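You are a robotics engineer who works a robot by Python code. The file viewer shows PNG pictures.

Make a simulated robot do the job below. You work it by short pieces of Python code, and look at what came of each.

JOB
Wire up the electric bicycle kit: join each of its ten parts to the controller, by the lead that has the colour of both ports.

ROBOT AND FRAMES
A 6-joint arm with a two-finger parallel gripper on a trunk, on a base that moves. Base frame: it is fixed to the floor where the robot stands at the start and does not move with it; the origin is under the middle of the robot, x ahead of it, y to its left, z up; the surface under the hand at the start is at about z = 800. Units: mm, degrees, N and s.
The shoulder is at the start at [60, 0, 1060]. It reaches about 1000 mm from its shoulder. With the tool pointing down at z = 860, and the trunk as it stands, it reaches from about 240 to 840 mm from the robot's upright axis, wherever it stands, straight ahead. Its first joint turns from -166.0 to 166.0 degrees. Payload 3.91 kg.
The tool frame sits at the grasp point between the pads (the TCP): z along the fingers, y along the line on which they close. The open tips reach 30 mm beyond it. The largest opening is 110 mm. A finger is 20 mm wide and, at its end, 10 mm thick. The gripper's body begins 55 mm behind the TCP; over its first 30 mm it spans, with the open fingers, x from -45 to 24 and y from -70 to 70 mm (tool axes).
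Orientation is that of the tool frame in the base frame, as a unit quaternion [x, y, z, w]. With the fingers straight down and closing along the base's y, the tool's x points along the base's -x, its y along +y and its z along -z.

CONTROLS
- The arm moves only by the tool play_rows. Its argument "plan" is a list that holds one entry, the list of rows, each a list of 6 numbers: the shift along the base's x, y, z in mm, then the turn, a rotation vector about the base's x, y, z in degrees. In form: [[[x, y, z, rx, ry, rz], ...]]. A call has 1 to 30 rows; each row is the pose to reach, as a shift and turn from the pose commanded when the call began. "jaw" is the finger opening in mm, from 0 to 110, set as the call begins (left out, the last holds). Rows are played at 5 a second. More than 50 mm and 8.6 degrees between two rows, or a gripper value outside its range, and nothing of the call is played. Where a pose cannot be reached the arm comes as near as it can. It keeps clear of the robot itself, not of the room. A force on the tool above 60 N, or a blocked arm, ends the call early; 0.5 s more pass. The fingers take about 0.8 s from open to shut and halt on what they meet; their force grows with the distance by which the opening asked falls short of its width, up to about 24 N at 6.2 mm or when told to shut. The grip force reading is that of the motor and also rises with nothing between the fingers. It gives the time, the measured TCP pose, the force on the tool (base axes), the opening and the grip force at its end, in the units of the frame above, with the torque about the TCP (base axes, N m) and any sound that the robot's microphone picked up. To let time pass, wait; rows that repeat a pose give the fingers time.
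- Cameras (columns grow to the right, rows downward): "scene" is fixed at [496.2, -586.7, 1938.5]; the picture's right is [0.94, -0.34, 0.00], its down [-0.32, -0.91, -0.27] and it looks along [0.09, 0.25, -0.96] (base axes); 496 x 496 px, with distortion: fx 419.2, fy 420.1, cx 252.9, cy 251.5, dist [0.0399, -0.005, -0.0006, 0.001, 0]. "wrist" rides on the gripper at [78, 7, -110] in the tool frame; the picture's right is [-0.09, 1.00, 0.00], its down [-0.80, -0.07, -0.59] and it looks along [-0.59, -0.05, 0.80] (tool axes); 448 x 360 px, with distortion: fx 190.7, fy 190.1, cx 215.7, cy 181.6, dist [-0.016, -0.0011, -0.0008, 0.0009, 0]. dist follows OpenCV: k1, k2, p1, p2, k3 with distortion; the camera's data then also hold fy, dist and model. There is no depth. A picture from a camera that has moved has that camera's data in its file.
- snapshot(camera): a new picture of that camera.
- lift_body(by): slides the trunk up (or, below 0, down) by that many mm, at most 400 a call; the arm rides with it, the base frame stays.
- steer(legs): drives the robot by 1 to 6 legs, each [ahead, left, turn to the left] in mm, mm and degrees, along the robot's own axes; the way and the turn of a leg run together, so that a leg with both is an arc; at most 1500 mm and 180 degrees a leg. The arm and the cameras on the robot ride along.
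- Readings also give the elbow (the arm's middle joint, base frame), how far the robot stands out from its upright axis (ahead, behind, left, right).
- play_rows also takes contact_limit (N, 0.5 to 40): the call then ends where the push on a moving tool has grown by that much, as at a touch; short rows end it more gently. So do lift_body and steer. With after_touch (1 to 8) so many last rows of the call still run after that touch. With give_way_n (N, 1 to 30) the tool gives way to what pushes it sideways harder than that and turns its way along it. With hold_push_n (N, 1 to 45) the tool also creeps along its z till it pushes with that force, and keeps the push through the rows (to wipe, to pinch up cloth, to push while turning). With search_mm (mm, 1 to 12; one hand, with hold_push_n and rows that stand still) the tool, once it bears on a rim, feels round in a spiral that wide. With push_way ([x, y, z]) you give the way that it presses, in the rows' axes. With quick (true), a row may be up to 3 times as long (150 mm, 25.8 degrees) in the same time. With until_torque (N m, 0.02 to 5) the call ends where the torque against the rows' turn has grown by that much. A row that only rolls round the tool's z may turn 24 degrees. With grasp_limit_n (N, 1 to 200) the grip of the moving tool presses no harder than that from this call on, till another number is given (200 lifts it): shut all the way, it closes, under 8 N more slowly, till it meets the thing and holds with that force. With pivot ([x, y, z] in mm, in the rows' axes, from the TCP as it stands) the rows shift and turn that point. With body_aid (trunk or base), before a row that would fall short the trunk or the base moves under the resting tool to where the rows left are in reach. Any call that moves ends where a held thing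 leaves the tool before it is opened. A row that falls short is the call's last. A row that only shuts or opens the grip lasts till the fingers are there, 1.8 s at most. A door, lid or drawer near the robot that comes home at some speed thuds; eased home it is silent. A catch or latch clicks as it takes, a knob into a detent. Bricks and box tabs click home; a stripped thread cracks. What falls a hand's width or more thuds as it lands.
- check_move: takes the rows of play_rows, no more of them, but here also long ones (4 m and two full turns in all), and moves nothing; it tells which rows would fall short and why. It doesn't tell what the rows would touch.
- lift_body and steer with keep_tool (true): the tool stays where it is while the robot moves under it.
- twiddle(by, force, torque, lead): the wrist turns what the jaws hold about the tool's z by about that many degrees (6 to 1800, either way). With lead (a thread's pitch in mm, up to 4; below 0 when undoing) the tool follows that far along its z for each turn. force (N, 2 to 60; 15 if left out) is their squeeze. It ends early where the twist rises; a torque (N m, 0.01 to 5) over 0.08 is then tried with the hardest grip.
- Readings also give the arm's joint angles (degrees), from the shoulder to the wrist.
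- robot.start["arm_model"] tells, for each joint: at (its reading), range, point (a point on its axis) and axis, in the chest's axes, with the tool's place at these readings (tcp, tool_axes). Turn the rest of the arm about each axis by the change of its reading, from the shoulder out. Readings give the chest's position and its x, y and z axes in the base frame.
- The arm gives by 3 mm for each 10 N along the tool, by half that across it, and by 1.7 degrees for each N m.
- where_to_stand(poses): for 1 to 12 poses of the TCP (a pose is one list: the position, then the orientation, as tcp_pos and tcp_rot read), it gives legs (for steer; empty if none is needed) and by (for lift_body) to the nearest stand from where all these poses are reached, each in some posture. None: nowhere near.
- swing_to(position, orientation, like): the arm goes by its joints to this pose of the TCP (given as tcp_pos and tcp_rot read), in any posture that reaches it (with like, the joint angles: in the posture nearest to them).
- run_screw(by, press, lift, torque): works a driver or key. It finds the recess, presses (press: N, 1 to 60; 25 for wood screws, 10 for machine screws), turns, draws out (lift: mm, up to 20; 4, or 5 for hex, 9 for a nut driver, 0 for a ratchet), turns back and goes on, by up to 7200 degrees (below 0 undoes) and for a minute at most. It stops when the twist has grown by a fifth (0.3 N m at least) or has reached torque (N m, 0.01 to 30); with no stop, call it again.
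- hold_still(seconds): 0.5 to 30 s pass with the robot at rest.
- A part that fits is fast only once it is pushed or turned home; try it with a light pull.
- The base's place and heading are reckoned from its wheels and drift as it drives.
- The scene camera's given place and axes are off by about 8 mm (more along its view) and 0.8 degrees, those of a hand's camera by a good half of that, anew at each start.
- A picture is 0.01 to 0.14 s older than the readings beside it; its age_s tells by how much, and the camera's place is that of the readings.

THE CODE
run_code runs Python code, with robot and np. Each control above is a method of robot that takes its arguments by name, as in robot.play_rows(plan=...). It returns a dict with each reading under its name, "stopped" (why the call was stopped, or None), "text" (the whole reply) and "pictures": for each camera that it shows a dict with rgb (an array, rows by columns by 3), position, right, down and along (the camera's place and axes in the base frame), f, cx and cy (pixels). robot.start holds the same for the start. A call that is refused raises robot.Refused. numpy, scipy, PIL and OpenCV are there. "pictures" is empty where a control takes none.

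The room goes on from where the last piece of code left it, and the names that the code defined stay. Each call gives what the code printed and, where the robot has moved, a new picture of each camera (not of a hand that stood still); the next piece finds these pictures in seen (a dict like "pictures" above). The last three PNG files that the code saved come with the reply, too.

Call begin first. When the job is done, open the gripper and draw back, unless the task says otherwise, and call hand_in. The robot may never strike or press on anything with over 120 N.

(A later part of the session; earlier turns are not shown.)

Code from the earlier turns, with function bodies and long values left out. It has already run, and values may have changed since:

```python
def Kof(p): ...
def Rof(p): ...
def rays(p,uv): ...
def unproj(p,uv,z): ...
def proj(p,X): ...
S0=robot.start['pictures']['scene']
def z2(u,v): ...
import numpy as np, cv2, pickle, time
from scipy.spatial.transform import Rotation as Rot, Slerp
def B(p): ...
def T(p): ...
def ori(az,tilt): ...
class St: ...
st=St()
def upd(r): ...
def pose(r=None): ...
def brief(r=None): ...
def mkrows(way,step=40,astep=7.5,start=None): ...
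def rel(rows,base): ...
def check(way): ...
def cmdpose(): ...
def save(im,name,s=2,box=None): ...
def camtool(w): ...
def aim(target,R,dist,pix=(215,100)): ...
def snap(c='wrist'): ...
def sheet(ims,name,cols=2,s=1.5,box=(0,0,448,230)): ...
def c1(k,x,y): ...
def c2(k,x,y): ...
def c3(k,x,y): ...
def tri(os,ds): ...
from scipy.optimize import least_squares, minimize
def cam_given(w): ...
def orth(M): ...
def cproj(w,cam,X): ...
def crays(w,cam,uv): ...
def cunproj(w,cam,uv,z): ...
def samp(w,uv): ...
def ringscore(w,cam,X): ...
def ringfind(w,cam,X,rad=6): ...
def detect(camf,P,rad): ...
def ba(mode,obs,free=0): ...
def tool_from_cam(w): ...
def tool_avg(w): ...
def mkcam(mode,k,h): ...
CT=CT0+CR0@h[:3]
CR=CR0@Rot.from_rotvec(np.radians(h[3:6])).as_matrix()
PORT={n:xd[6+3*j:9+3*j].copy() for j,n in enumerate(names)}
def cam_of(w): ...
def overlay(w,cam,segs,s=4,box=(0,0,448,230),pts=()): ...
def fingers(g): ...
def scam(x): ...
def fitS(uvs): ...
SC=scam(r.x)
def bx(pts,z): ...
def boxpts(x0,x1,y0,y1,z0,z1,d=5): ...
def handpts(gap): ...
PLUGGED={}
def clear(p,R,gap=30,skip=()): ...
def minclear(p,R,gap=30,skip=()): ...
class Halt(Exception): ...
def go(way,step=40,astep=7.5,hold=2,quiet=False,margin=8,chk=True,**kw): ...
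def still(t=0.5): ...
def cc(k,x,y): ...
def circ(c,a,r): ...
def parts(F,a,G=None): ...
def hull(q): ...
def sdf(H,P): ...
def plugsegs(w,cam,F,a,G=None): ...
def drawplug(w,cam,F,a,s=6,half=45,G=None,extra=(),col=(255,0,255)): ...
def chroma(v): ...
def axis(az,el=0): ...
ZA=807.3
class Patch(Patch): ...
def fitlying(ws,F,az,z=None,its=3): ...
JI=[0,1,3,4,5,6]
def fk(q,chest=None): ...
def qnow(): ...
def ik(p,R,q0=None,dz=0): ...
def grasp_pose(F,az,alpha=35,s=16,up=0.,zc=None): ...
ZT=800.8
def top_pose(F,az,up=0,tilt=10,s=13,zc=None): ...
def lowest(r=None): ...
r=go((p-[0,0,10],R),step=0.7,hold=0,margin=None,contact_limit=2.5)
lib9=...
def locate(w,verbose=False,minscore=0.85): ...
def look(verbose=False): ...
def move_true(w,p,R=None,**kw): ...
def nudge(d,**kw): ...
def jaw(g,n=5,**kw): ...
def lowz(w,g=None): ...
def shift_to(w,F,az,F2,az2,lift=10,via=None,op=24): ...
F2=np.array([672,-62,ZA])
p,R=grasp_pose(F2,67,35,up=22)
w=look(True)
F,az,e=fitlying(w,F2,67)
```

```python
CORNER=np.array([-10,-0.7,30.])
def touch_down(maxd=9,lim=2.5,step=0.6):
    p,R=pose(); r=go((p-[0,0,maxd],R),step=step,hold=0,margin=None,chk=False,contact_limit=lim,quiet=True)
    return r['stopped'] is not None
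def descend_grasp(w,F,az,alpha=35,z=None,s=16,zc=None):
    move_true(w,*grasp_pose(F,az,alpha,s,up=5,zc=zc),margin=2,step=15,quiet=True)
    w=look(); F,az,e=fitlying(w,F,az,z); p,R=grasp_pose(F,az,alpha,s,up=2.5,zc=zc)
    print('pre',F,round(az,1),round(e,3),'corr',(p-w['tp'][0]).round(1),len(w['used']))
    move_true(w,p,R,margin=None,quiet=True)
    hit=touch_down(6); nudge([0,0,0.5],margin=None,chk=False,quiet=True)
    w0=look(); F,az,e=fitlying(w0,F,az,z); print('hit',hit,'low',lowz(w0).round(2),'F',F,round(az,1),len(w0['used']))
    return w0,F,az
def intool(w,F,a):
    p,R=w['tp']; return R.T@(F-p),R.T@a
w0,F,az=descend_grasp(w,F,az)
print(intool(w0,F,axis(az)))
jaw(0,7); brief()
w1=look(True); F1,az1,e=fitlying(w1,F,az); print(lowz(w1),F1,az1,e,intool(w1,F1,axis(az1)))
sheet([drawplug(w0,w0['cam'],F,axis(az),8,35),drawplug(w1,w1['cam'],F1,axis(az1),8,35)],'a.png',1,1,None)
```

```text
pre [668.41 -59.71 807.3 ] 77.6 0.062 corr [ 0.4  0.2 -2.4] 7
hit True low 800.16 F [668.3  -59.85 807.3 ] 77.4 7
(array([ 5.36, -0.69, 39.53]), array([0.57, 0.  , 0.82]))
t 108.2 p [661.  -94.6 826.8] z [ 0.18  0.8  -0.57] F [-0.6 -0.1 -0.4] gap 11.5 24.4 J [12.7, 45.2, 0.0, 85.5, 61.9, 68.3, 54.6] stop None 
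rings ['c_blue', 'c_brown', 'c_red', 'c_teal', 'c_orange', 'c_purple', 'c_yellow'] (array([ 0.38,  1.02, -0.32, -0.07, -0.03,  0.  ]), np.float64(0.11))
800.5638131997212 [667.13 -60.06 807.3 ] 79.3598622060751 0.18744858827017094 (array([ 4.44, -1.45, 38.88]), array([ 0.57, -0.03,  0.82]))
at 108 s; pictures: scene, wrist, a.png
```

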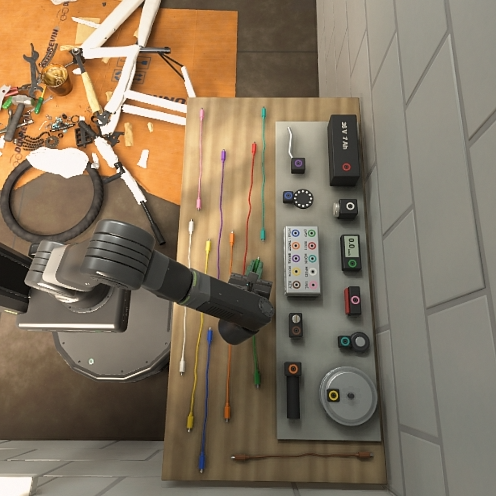

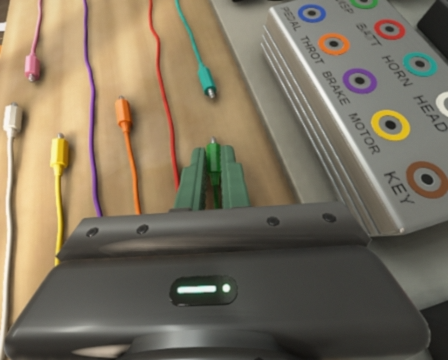

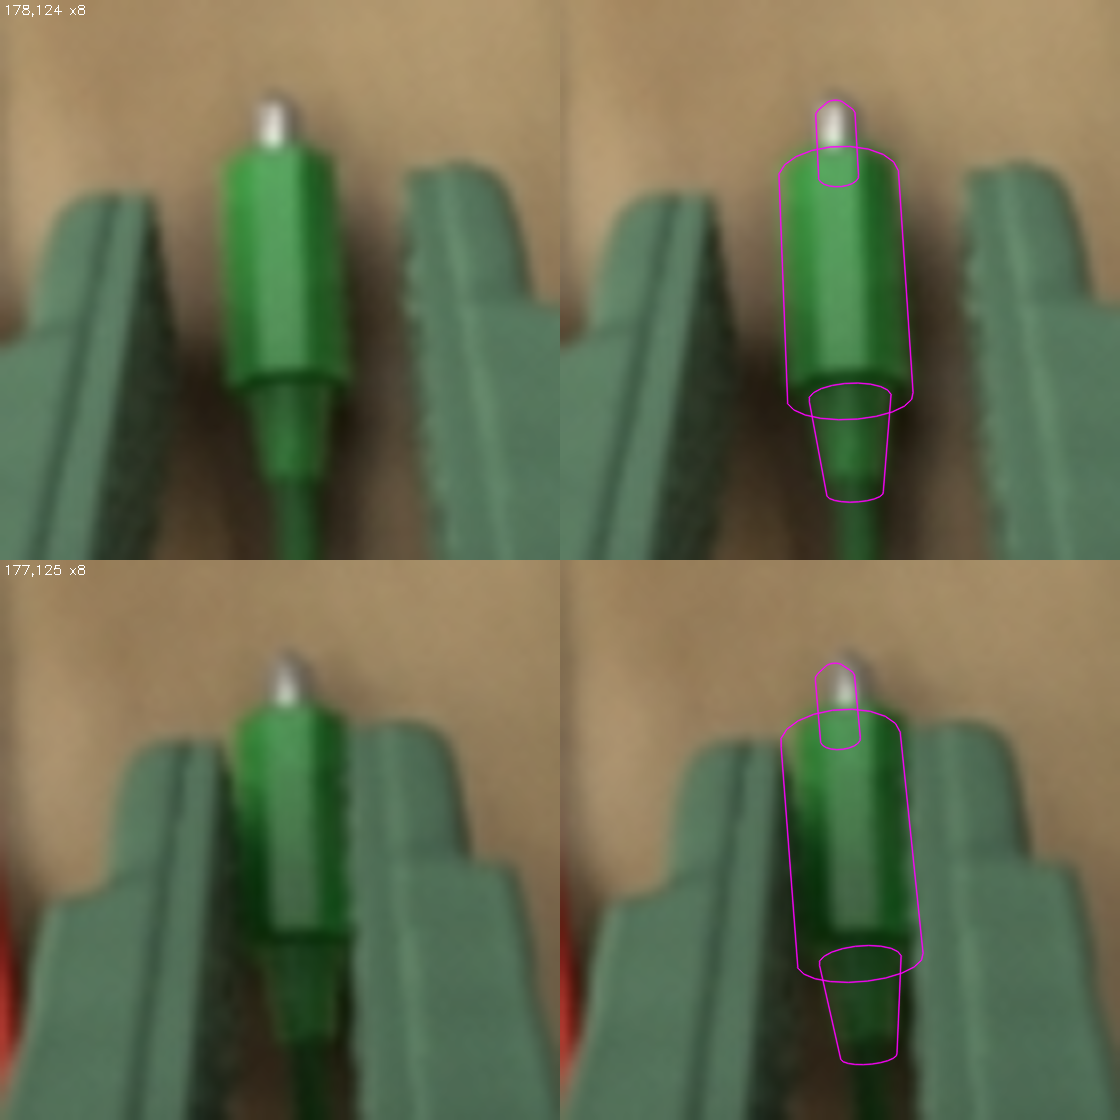

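```python
lib10=r'''
def azt(R):
    """inverse of ori for rotations with a level y axis"""
    y=R[:,1]; az=np.degrees(np.arctan2(-y[0],y[1])); d=axis(az)
    return az,np.degrees(np.arctan2(R[:,2]@d,-R[2,2]))
def carry(keys,Ft,n=None,**kw):
    """keys: (F, az, tilt) for the held plug's front face"""
    p,R=pose(); a0,t0=azt(R); cur=(p+R@Ft,a0,t0); way=[]
    for F,az,t in keys:
        F=np.array(F,float); az=cur[1] if az is None else az; t=cur[2] if t is None else t
        m=int(max(1,np.ceil(np.linalg.norm(F-cur[0])/kw.get('step',20)),np.ceil(np.hypot(az-cur[1],t-cur[2])/6.)))
        for i in range(1,m+1):
            s=i/m; R=ori(cur[1]+(az-cur[1])*s,cur[2]+(t-cur[2])*s); way.append((cur[0]+(F-cur[0])*s-R@Ft,R))
        cur=(F,az,t)
    kw['step']=45; kw.setdefault('astep',8)
    return go(way,**kw)
def portview(w,n,Ft,at,s=6,half=45):
    p,R=w['tp']; P=PORT[n]
    ex=[(np.vstack([circ(P,np.array([0,0,1.]),11.)]*2)[:21],(0,255,255)),(np.array([P,P+[0,0,40]]),(0,255,255))]
    return drawplug(w,w['cam'],p+R@Ft,R@at,s,half,extra=ex)
def scene_zoom(name='s.png',box=(170,130,400,450),s=4):
    sc=snap('scene'); save(sc,name,s,box); return sc
'''
exec(lib10); open('lib10.py','w').write(lib10)
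Ft=np.array([5.3,-0.3,39.6]); at=np.array([np.sin(np.radians(35)),0,np.cos(np.radians(35))])
print(azt(pose()[1]))
n='c_green'
carry([((668,-60,870),None,None),((690,-50,920),-90,-10),((760,-20,930),-40,25),(PORT[n]+[0,0,50],0,35),(PORT[n]+[0,0,25],0,35)],Ft)
w=look(True); p,R=w['tp']; print(p+R@Ft-PORT[n],R@at)
save(portview(w,n,Ft,at),'a.png',1); scene_zoom();
```

```text
(np.float64(-102.58239341412646), np.float64(-55.01153935902874))
t 115.6 p [797.    7.3 912.2] z [ 0.57 -0.   -0.82] F [-0.  -0.2  0.1] gap 11.5 23.9 J [-20.9, 38.4, 0.0, 83.6, -26.8, 27.3, 41.0] stop None 
rings ['c_green', 'c_pink', 'c_blue', 'p_white', 'p_blue', 'c_red', 'c_teal', 'c_white', 'c_orange', 'c_purple', 'c_yellow'] (array([ 0.67, -0.04, -0.09, -0.06, -0.05, -0.  ]), np.float64(0.12))
[ 1.41  1.92 25.43] [ 0.   -0.01 -1.  ]
at 116 s; pictures: scene, wrist, a.png, s.png
```

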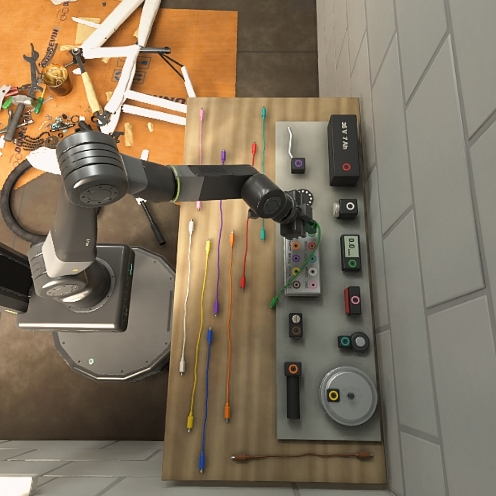

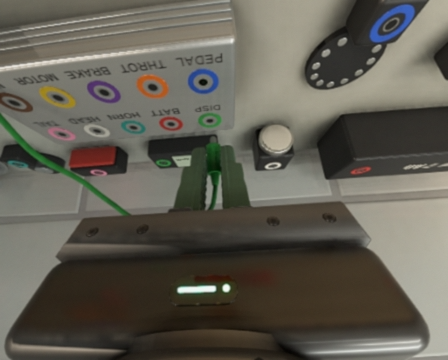

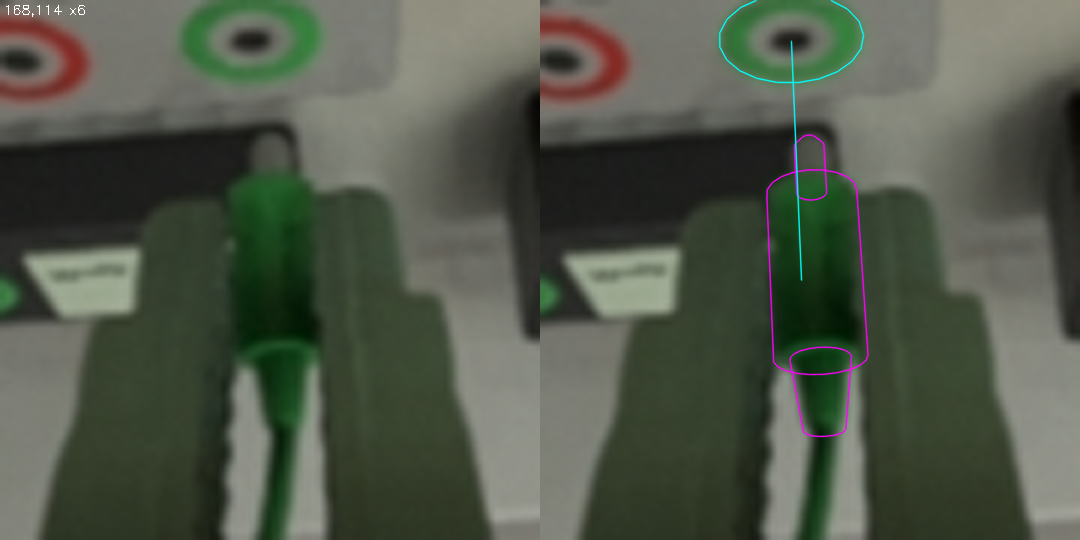

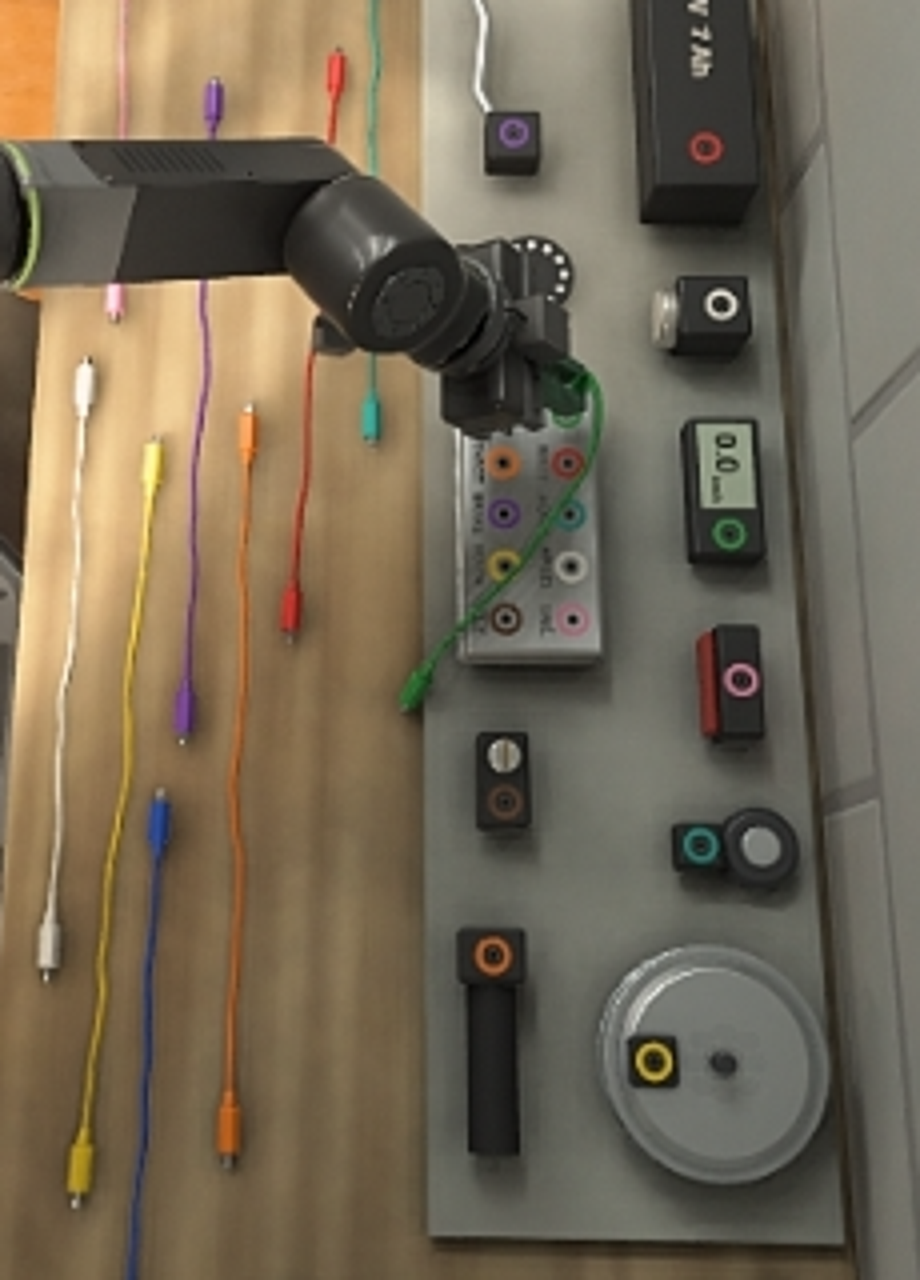

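```python
def perr(w,n,Ft):
    p,R=w['tp']; return p+R@Ft-PORT[n]
def align(n,Ft,h,w=None,tol=0.35,tries=4,R=None):
    w=w or look()
    for i in range(tries):
        e=perr(w,n,Ft)-[0,0,h]
        if np.hypot(*e[:2])<tol and abs(e[2])<1.2: break
        nudge(-e,step=10,margin=None,chk=False,quiet=True,hold=3); w=look()
    print('aligned',perr(w,n,Ft),len(w['used']),'rings'); return w
w=align(n,Ft,12,w)
a0=portview(w,n,Ft,at)
p,R=pose(); r=go((p-[0,0,14],R),step=0.8,hold=0,margin=None,contact_limit=4); print(r['text'])
w=look(True); print(perr(w,n,Ft))
sheet([a0,portview(w,n,Ft,at)],'a.png',1,1,None)
```

```text
aligned [-0.3  -0.17 11.67] 9 rings
t 120.9 p [796.4   5.7 897.7] z [ 0.57 -0.01 -0.82] F [-1.4  0.8  0.5] gap 11.5 24.1 J [-20.5, 39.5, 0.0, 85.1, -28.6, 25.0, 43.0] stop stopped in row 5: the force on the tool changed by as much as was asked; the commanded pose now lies on the row's line, as far along as the tool got 
t: 120.9
tcp_pos: [750.3, -267.0, 897.7]
tcp_rot: [0.165, 0.94, -0.055, 0.295]
force: [-1.1, 1.2, 0.5]
torque: [0.03, 0.05, 0.03]
finger_gap: 11.5
grip_force: 24.1
joint angles: [-20.5, 39.5, 0.0, 85.1, -28.6, 25.0, 43.0]
elbow: [353.1, -169.6, 1289.1]
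joints allow a turn about the tool's z of: [130.0, -210.0]
trunk travel left (down, up): [-337.0, 203.0]
robot x, y, heading: [55.7, -149.8, -20.1]
stands out: [711.0, 280.0, 280.0, 280.0]
chest position: [63.0, -151.9, 922.5]
chest axes: [[0.9387, -0.3448, -0.0011], [0.3448, 0.9387, -0.0006], [0.0012, 0.0002, 1.0]]
stopped in row 5: the force on the tool changed by as much as was asked; the commanded pose now lies on the row's line, as far along as the tool got
rings ['c_pink', 'c_blue', 'p_blue', 'c_red', 'c_teal', 'c_white', 'c_orange', 'c_purple', 'c_yellow'] (array([-0.36, -0.52,  0.1 , -0.01,  0.  ,  0.13]), np.float64(0.1))
[-0.19 -0.26  9.51]
at 121 s; pictures: scene, wrist, a.png
```

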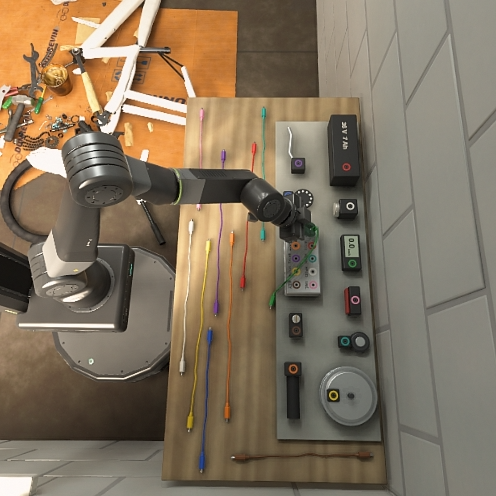

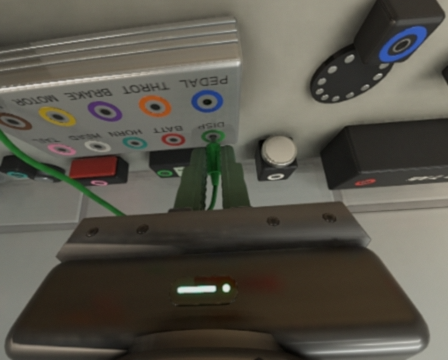

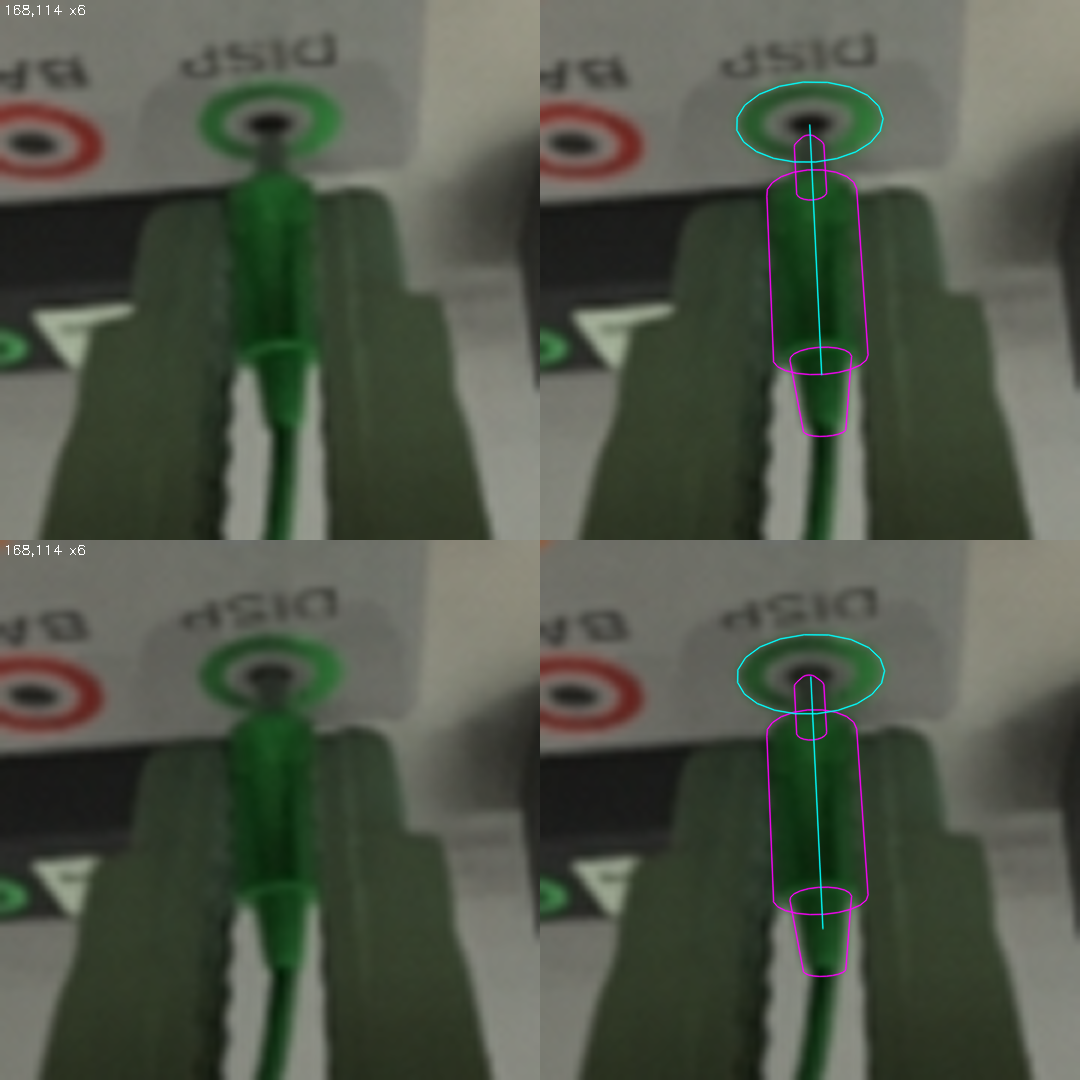

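```python
nudge([-1.0,0.3,1.5],margin=None,chk=False,quiet=True,hold=3); w=look(); print(perr(w,n,Ft))
p,R=pose(); r=go((p-[0,0,12],R),step=0.6,hold=0,margin=None,contact_limit=5); print(r['text'].split('\n')[-1])
w=look(True); print(perr(w,n,Ft))
save(portview(w,n,Ft,at,10,30),'a.png',1)
```

```text
[-0.22  0.14 10.59]
t 124.8 p [794.6   5.4 893.8] z [ 0.57 -0.   -0.82] F [ 0.8 -1.3 -0.9] gap 11.5 23.8 J [-20.6, 39.7, 0.0, 85.5, -29.8, 24.5, 44.3] stop stopped in row 12: the force on the tool changed by as much as was asked; the commanded pose now lies on the row's line, as far along as the tool got 
stopped in row 12: the force on the tool changed by as much as was asked; the commanded pose now lies on the row's line, as far along as the tool got
rings ['c_pink', 'c_blue', 'p_blue', 'c_red', 'c_teal', 'c_white', 'c_orange', 'c_purple', 'c_yellow'] (array([ 0.27,  0.16,  0.36, -0.07, -0.03,  0.05]), np.float64(0.09))
[-0.31 -0.06  6.37]
at 125 s; pictures: scene, wrist, a.png
```

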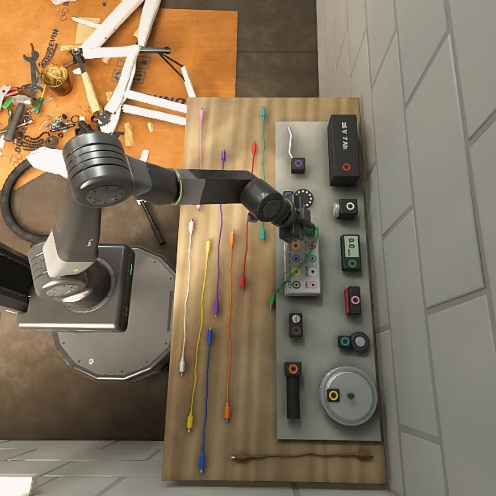

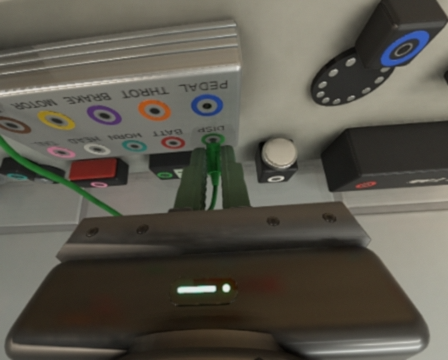

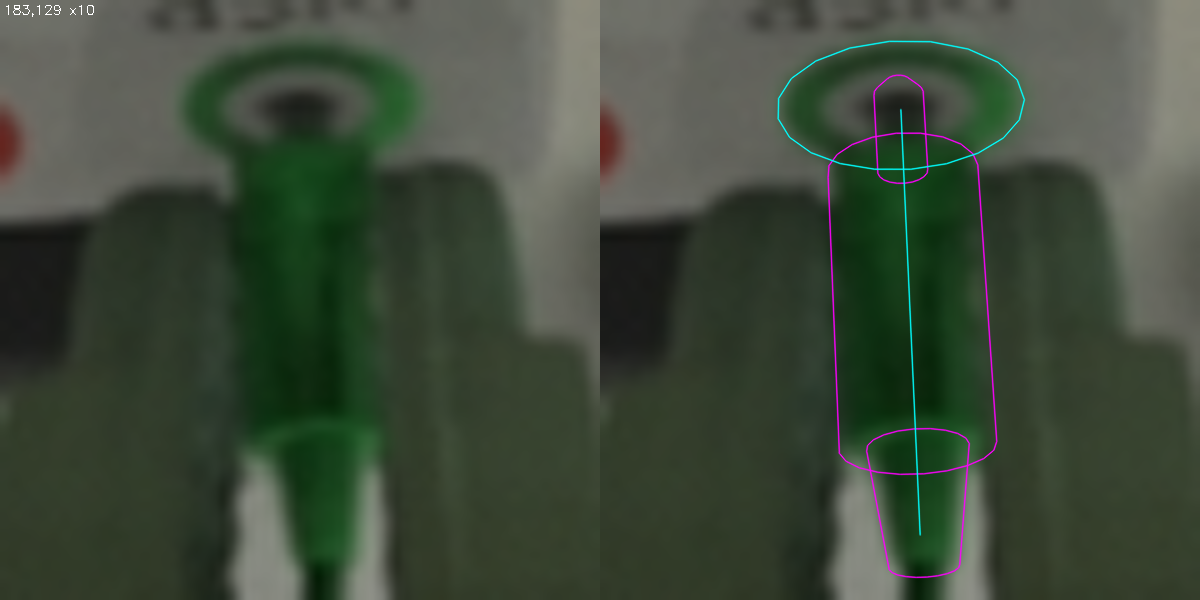

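```python
p,R=pose(); r=go((p-[0,0,11],R),step=0.7,hold=0,margin=None,contact_limit=14); print(r['text'].split('\n')[-2:], [k for k in r])
w=look(True); print(perr(w,n,Ft))
save(portview(w,n,Ft,at,10,30),'a.png',1)
```

```text
t 128.2 p [794.5   6.1 888.2] z [ 0.58 -0.   -0.81] F [-0.9 -2.5  9.6] gap 11.5 23.8 J [-20.5, 40.2, 0.0, 86.4, -32.3, 22.8, 46.7] stop None 
['chest axes: [[0.9386, -0.3449, -0.0005], [0.3449, 0.9386, -0.0002], [0.0005, 0.0, 1.0]]', 'heard: snap'] ['stopped', 'text', 't', 'tcp_pos', 'tcp_rot', 'force', 'torque', 'finger_gap', 'grip_force', 'joint angles', 'elbow', "joints allow a turn about the tool's z of", 'trunk travel left (down, up)', 'robot x, y, heading', 'stands out', 'chest position', 'chest axes', 'heard', 'pictures']
rings ['c_pink', 'c_blue', 'p_blue', 'c_red', 'c_teal', 'c_white', 'c_orange', 'c_purple', 'c_yellow'] (array([ 0.51,  0.05, -0.54, -0.06, -0.02,  0.07]), np.float64(0.1))
[-0.45 -0.05  0.95]
at 128 s; pictures: scene, wrist, a.png
```

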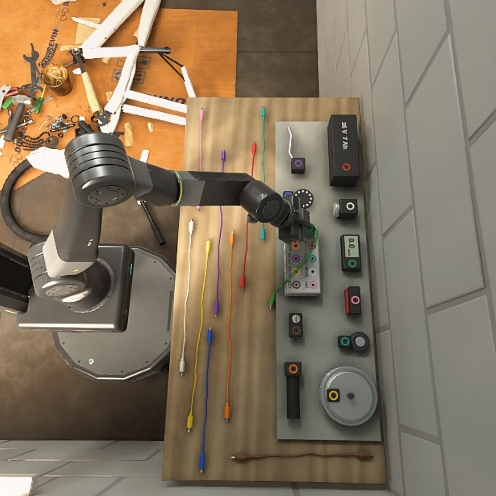

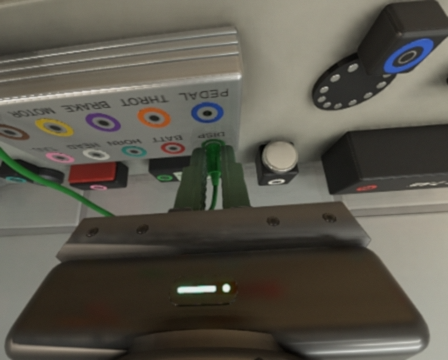

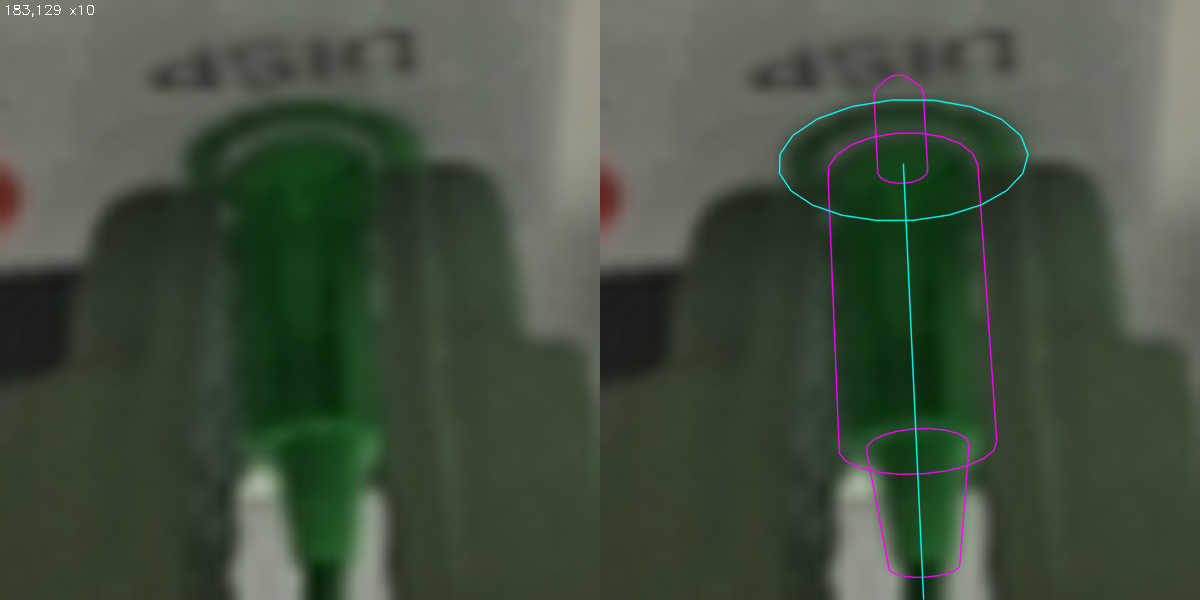

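```python
def brief(r=None):
    r=r or st.last
    p,R=pose(r)
    print('t',r['t'],'p',p.round(1),'az,tilt',np.round(azt(R)),'F',T(r['force']).round(1),'gap',r['finger_gap'],'J',np.round(np.array(r['joint angles'])[JI]),'STOP' if r['stopped'] else '',r.get('heard',''))
nudge([0,0,-2],step=.7,margin=None,chk=False,hold=3); w=look(); print(perr(w,n,Ft))
nudge([0,0,5],step=1,margin=None,chk=False,hold=3); w=look(); print(perr(w,n,Ft))
```

```text
t 129.5 p [794.7   5.5 887.9] az,tilt [-0. 36.] F [-2.6 -3.2 10.4] gap 11.5 J [-20.  40.  87. -33.  23.  47.]  
[-0.51 -0.02  0.26]
t 131.2 p [795.    5.6 888. ] az,tilt [-0. 35.] F [-3.  -2.   4.3] gap 11.5 J [-20.  40.  86. -31.  23.  46.]  
[-0.43 -0.02  0.25]
at 131 s; pictures: scene, wrist
```

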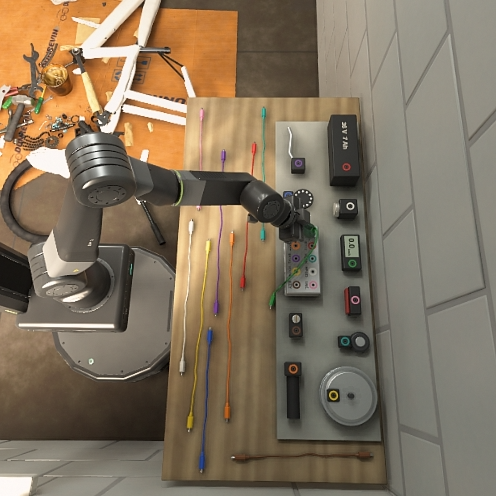

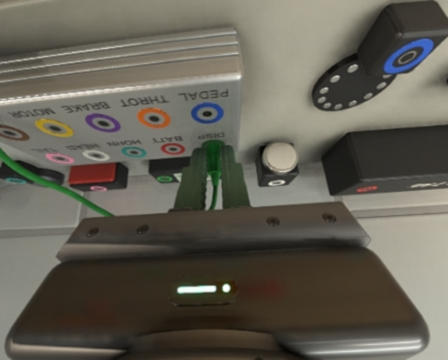

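```python
for d in (-5,-2.5,-2.5):
    nudge([-0.3,-0.4,d],step=1,margin=None,chk=False,hold=3); w=look(); print('   ',perr(w,n,Ft))
    if st.last['force'][2]>16: break
save(portview(w,n,Ft,at,10,30),'a.png',1)
```

```text
t 133.1 p [794.7   5.4 887.8] az,tilt [ 0. 36.] F [-1.3  0.1  9.8] gap 11.5 J [-20.  40.  87. -32.  22.  47.]  
    [-0.48 -0.06  0.24]
t 134.4 p [794.5   5.4 887.7] az,tilt [ 0. 36.] F [-3.5 -0.3 15.5] gap 11.5 J [-20.  40.  87. -33.  22.  47.]  
    [-0.49 -0.05  0.18]
t 135.7 p [793.3   5.6 888.7] az,tilt [ 0. 36.] F [-1.4  0.3 18.8] gap 11.5 J [-20.  40.  87. -34.  21.  48.]  
    [-0.54 -0.07  0.14]
at 136 s; pictures: scene, wrist, a.png
```

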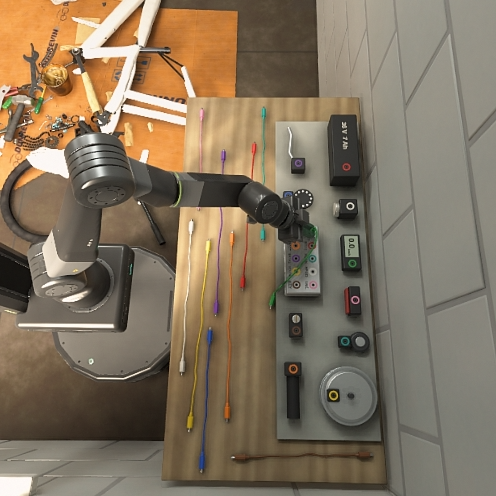

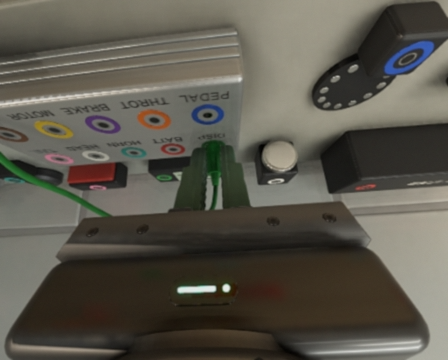

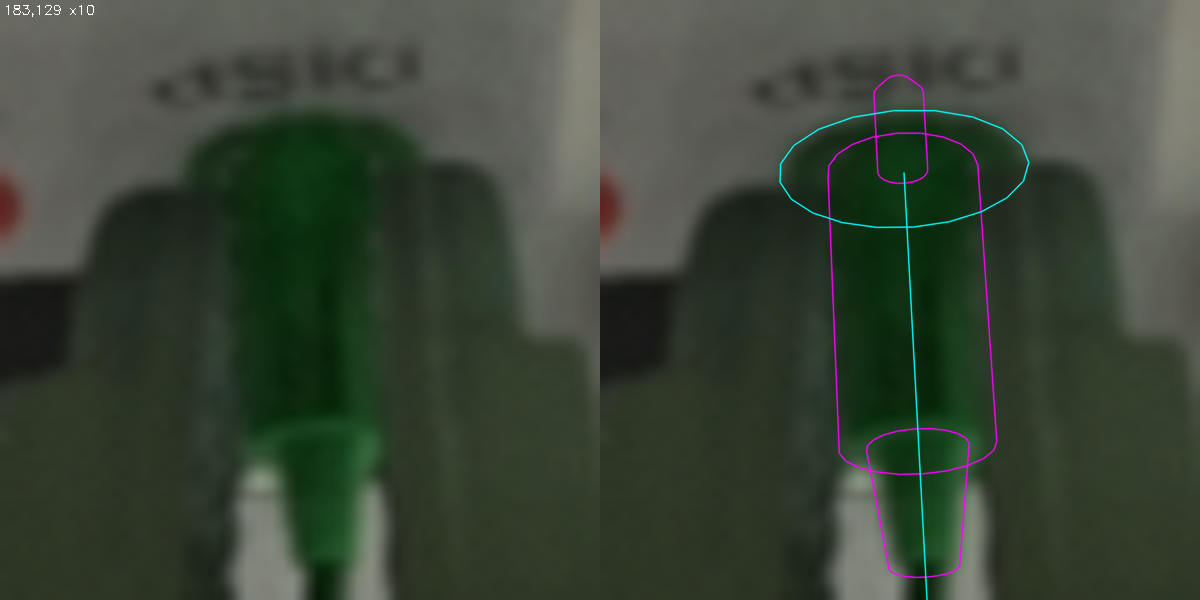

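```python
def unload(target=0.,tol=1.3,k=1.6,maxit=6):
    for i in range(maxit):
        f=T(st.last['force']); e=f[2]-target
        if abs(e)<tol: break
        nudge([np.clip(f[0]*.15,-.6,.6),np.clip(f[1]*.15,-.6,.6),np.clip(e/k,-3,7)],step=2,margin=None,chk=False,hold=4,quiet=True)
    return T(st.last['force'])
print(unload(-2.5)); w=look(); print(perr(w,n,Ft))
print(unload(0.5))
def release(n,back=45,up=40,op=20):
    jaw(op,4); PLUGGED[n]=True
    p,R=pose(); go([(p-R[:,2]*back,R),(p-R[:,2]*back+[0,0,up],R)],step=12,margin=None)
release(n)
w=look(True); save(w,'a.png',3,(0,0,448,230)); sc=scene_zoom()
```

```text
[-0.4   0.81 -6.3 ]
[-0.46 -0.07  0.33]
[ 1.95 -1.84  0.2 ]
t 148.7 p [768.8   6.4 963.5] az,tilt [ 0. 35.] F [-0.1  0.3  0.1] gap 20.5 J [-22.  32.  85. -24.  33.  38.]  
rings ['c_blue', 'p_green', 'p_white', 'p_purple', 'p_blue', 'c_red', 'c_teal', 'c_white', 'c_orange', 'c_purple', 'c_yellow'] (array([ 0.51, -0.01, -0.12, -0.04, -0.04,  0.03]), np.float64(0.13))
at 149 s; pictures: scene, wrist, a.png, s.png
```

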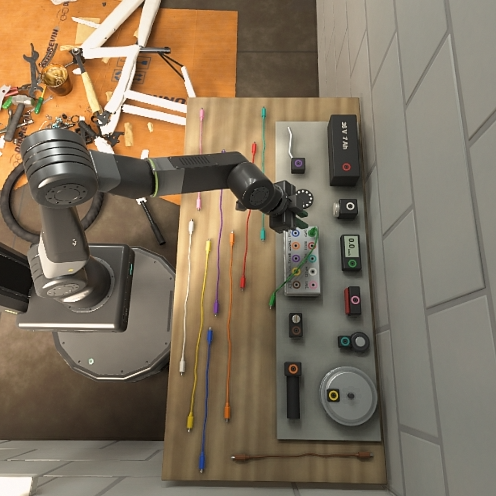

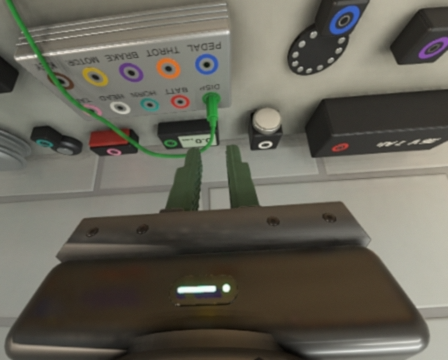

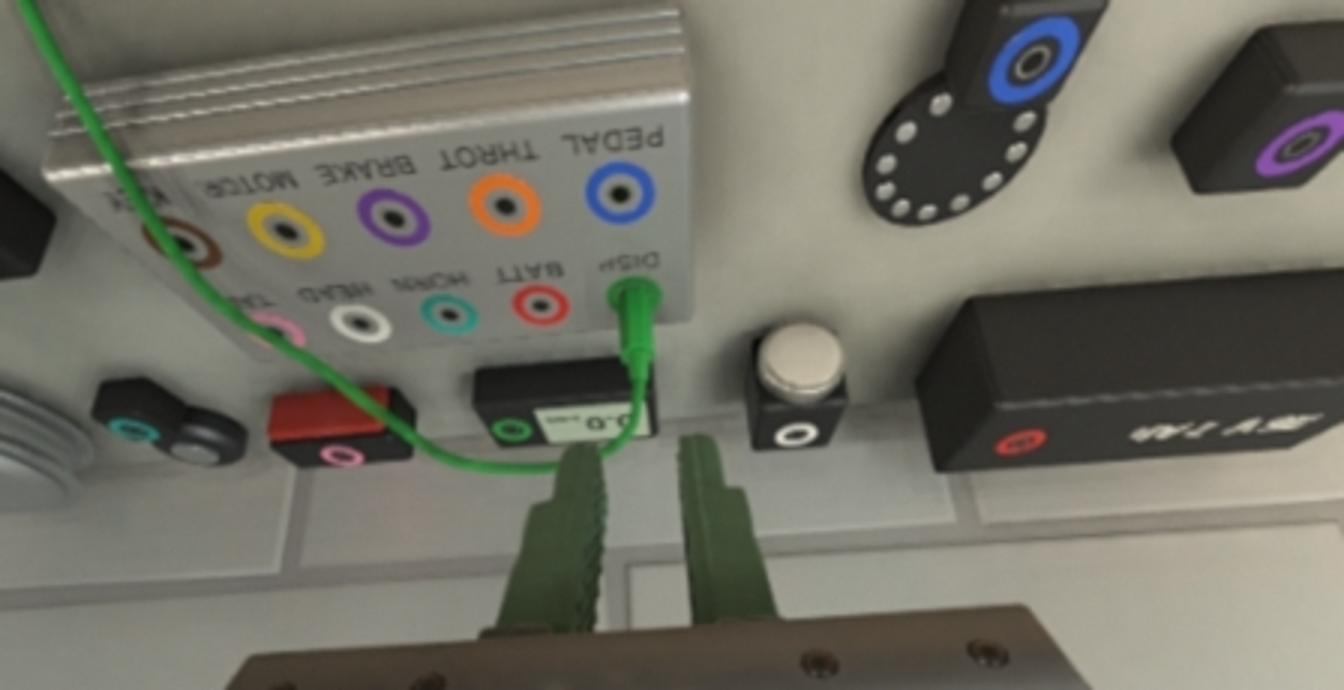

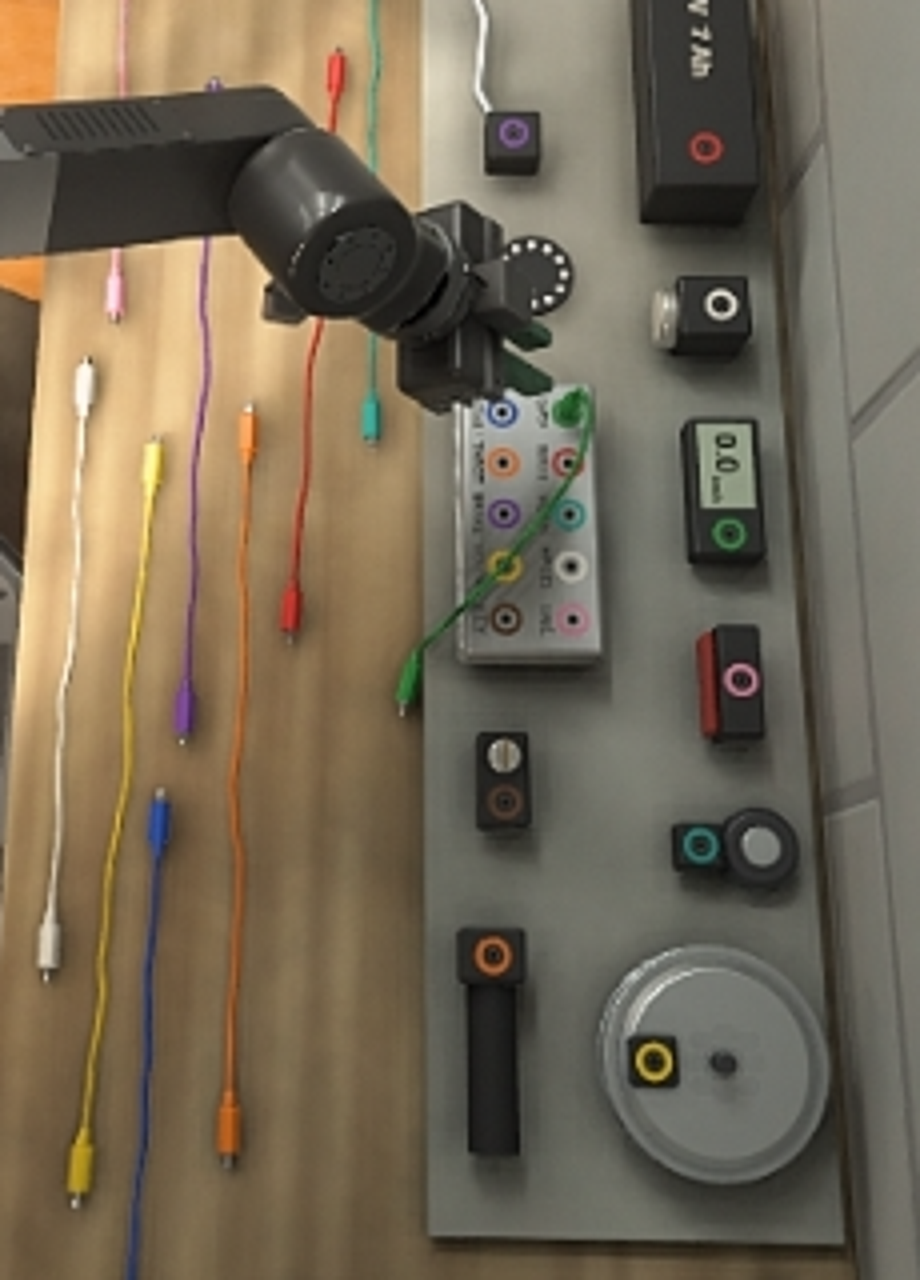

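```python
lib11=r'''
def fit3d(ws,F,az,el,its=4,reach0=11):
    x=np.r_[F,az,el]
    for it in range(its):
        pt=[Patch(w,w['cam'],x[:3],axis(x[3],x[4]),reach=reach0 if it==0 else 7) for w in ws]
        r=least_squares(lambda x:np.concatenate([p.res(x[:3],axis(x[3],x[4])) for p in pt]),x,loss='soft_l1',f_scale=.3); x=r.x
    return x[:3],x[3],x[4],float(np.sqrt((r.fun**2).mean()))
def sz(x,y,z=None,box=(170,130),s=4):
    return cunproj(S0,SC,[(box[0]+(x+.5)/s-.5,box[1]+(y+.5)/s-.5)],ZA if z is None else z)[0]
def views_of(c,specs,jaw=24):
    ws=[]
    for R,d,px in specs:
        go((aim(c,R,d,px),R),jaw=jaw,quiet=True); ws.append(look())
    return ws
def crop(w,c,half=45,s=6):
    q=cproj(w,w['cam'],c)[0]; x0=int(np.clip(q[0]-half,0,w['rgb'].shape[1]-2*half)); y0=int(np.clip(q[1]-half,0,w['rgb'].shape[0]-2*half))
    im=cv2.resize(w['rgb'][y0:y0+2*half,x0:x0+2*half],None,fx=s,fy=s,interpolation=cv2.INTER_CUBIC); w['crop']=(x0,y0,s,2*half*s); return im
def click3d(ws,pts,cols=None):
    """pts: one sheet pixel for each view, in a sheet of crops"""
    os,ds=[],[]
    for w,q in zip(ws,pts):
        if q is None: continue
        x0,y0,s,W=w['crop']; os.append(w['cam'][0]); ds.append(crays(w,w['cam'],[(x0+(q[0]%W+.5)/s-.5,y0+(q[1]%W+.5)/s-.5)])[0])
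    X,e=tri(os,ds); return X,np.round(e,1)
def azel(a):
    a=a/np.linalg.norm(a); return np.degrees(np.arctan2(a[1],a[0])),np.degrees(np.arcsin(a[2]))
'''
exec(lib11); open('lib11.py','w').write(lib11)
print(sz(402,715,803),sz(413,668,812))
c=sz(408,690,810)
go(((690,-60,960),ori(0,20)),quiet=True)
ws=views_of(c,[(ori(0,15),185,(215,95)),(ori(60,-15),205,(215,100))])
sheet([crop(w,c) for w in ws],'a.png',2,1,None)
```

```text
[ 704.49 -195.64  803.  ] [ 711.53 -165.06  812.  ]
Traceback (most recent call last):
  File "code34", line 33, in <module>
    ws=views_of(c,[(ori(0,15),185,(215,95)),(ori(60,-15),205,(215,100))])
Halt: clearance ('ctrl', 4.1) at [ 730. -185.  886.]
at 150 s; pictures: scene, wrist
```

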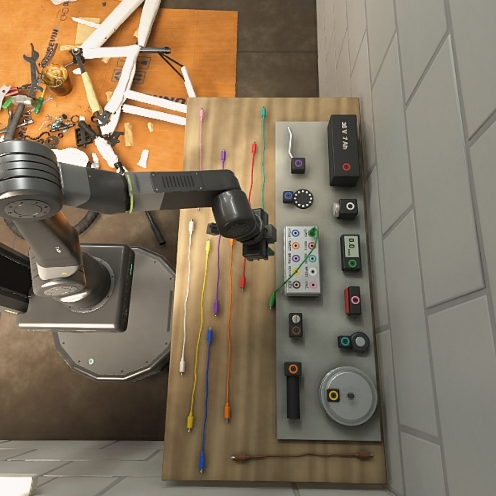

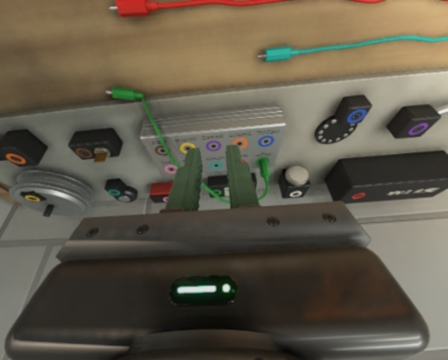

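```python
ws=views_of(c,[(ori(0,15),185,(215,128)),(ori(-70,-10),200,(215,125))])
sheet([crop(w,c) for w in ws],'a.png',2,1,None)
```

```text
at 154 s; pictures: scene, wrist, a.png
```

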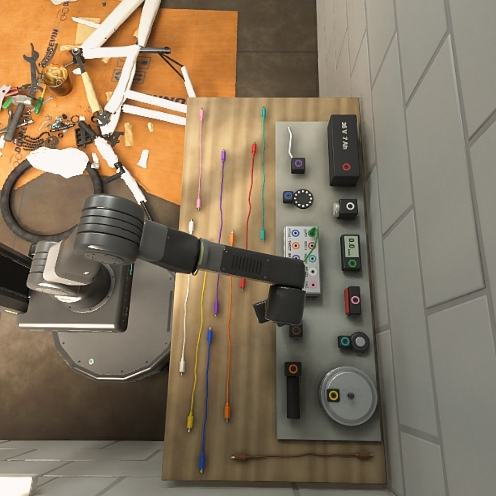

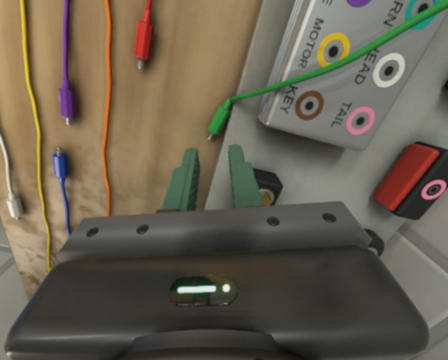

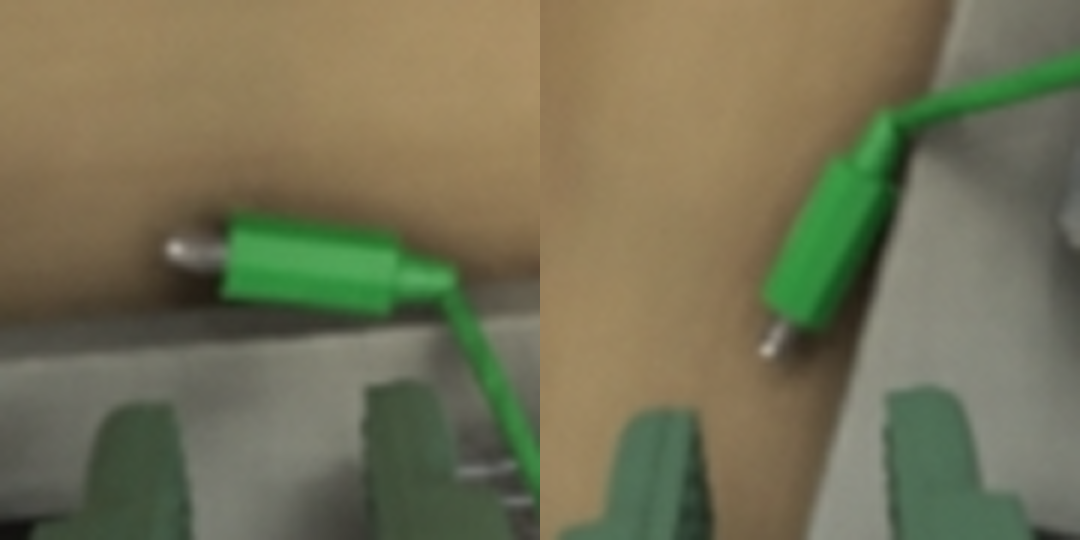

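```python
Fp,e1=click3d(ws,[(227,254),(790,313)]); Rp,e2=click3d(ws,[(397,274),(868,168)]); print(Fp,Rp,e1,e2,azel(Fp-Rp),np.linalg.norm(Fp-Rp))
F,az,el,e=fit3d(ws,Fp,*azel(Fp-Rp)); print(F,az,el,e)
print(fitlying(ws,F,az))
w=ws[0]; x0,y0,s,W=w['crop']
print(cunproj(w,w['cam'],[(x0+30/6,y0+320/6)],ZT))
for z in (806,808,810,812):
    print(z,cunproj(w,w['cam'],[(x0+30/6,y0+359/6)],z),cunproj(ws[1],ws[1]['cam'],[(ws[1]['crop'][0]+(830-540)/6,ws[1]['crop'][1]+440/6)],z))
sheet([drawplug(w,w['cam'],F,axis(az,el)) for w in ws],'a.png',1,1,None)
```

```text
[ 705.67 -186.98  807.39] [ 712.27 -160.69  807.04] [0.2 0.2] [0.1 0.1] (np.float64(-104.09281119550398), np.float64(0.7390409083868734)) 27.10716193344879
[ 706.11 -186.66  807.22] -104.70786548448227 -0.6128208744753387 0.13747345240254757
(array([ 706.08, -186.66,  807.3 ]), np.float64(-104.89830210386398), 0.13549938582466955)
[[ 720.13 -222.15  800.8 ]]
806 [[ 724.26 -222.61  806.  ]] [[ 719.19 -208.49  806.  ]]
808 [[ 722.68 -221.95  808.  ]] [[ 719.01 -207.85  808.  ]]
810 [[ 721.1  -221.28  810.  ]] [[ 718.84 -207.21  810.  ]]
812 [[ 719.51 -220.61  812.  ]] [[ 718.66 -206.57  812.  ]]
at 154 s; pictures: a.png
```

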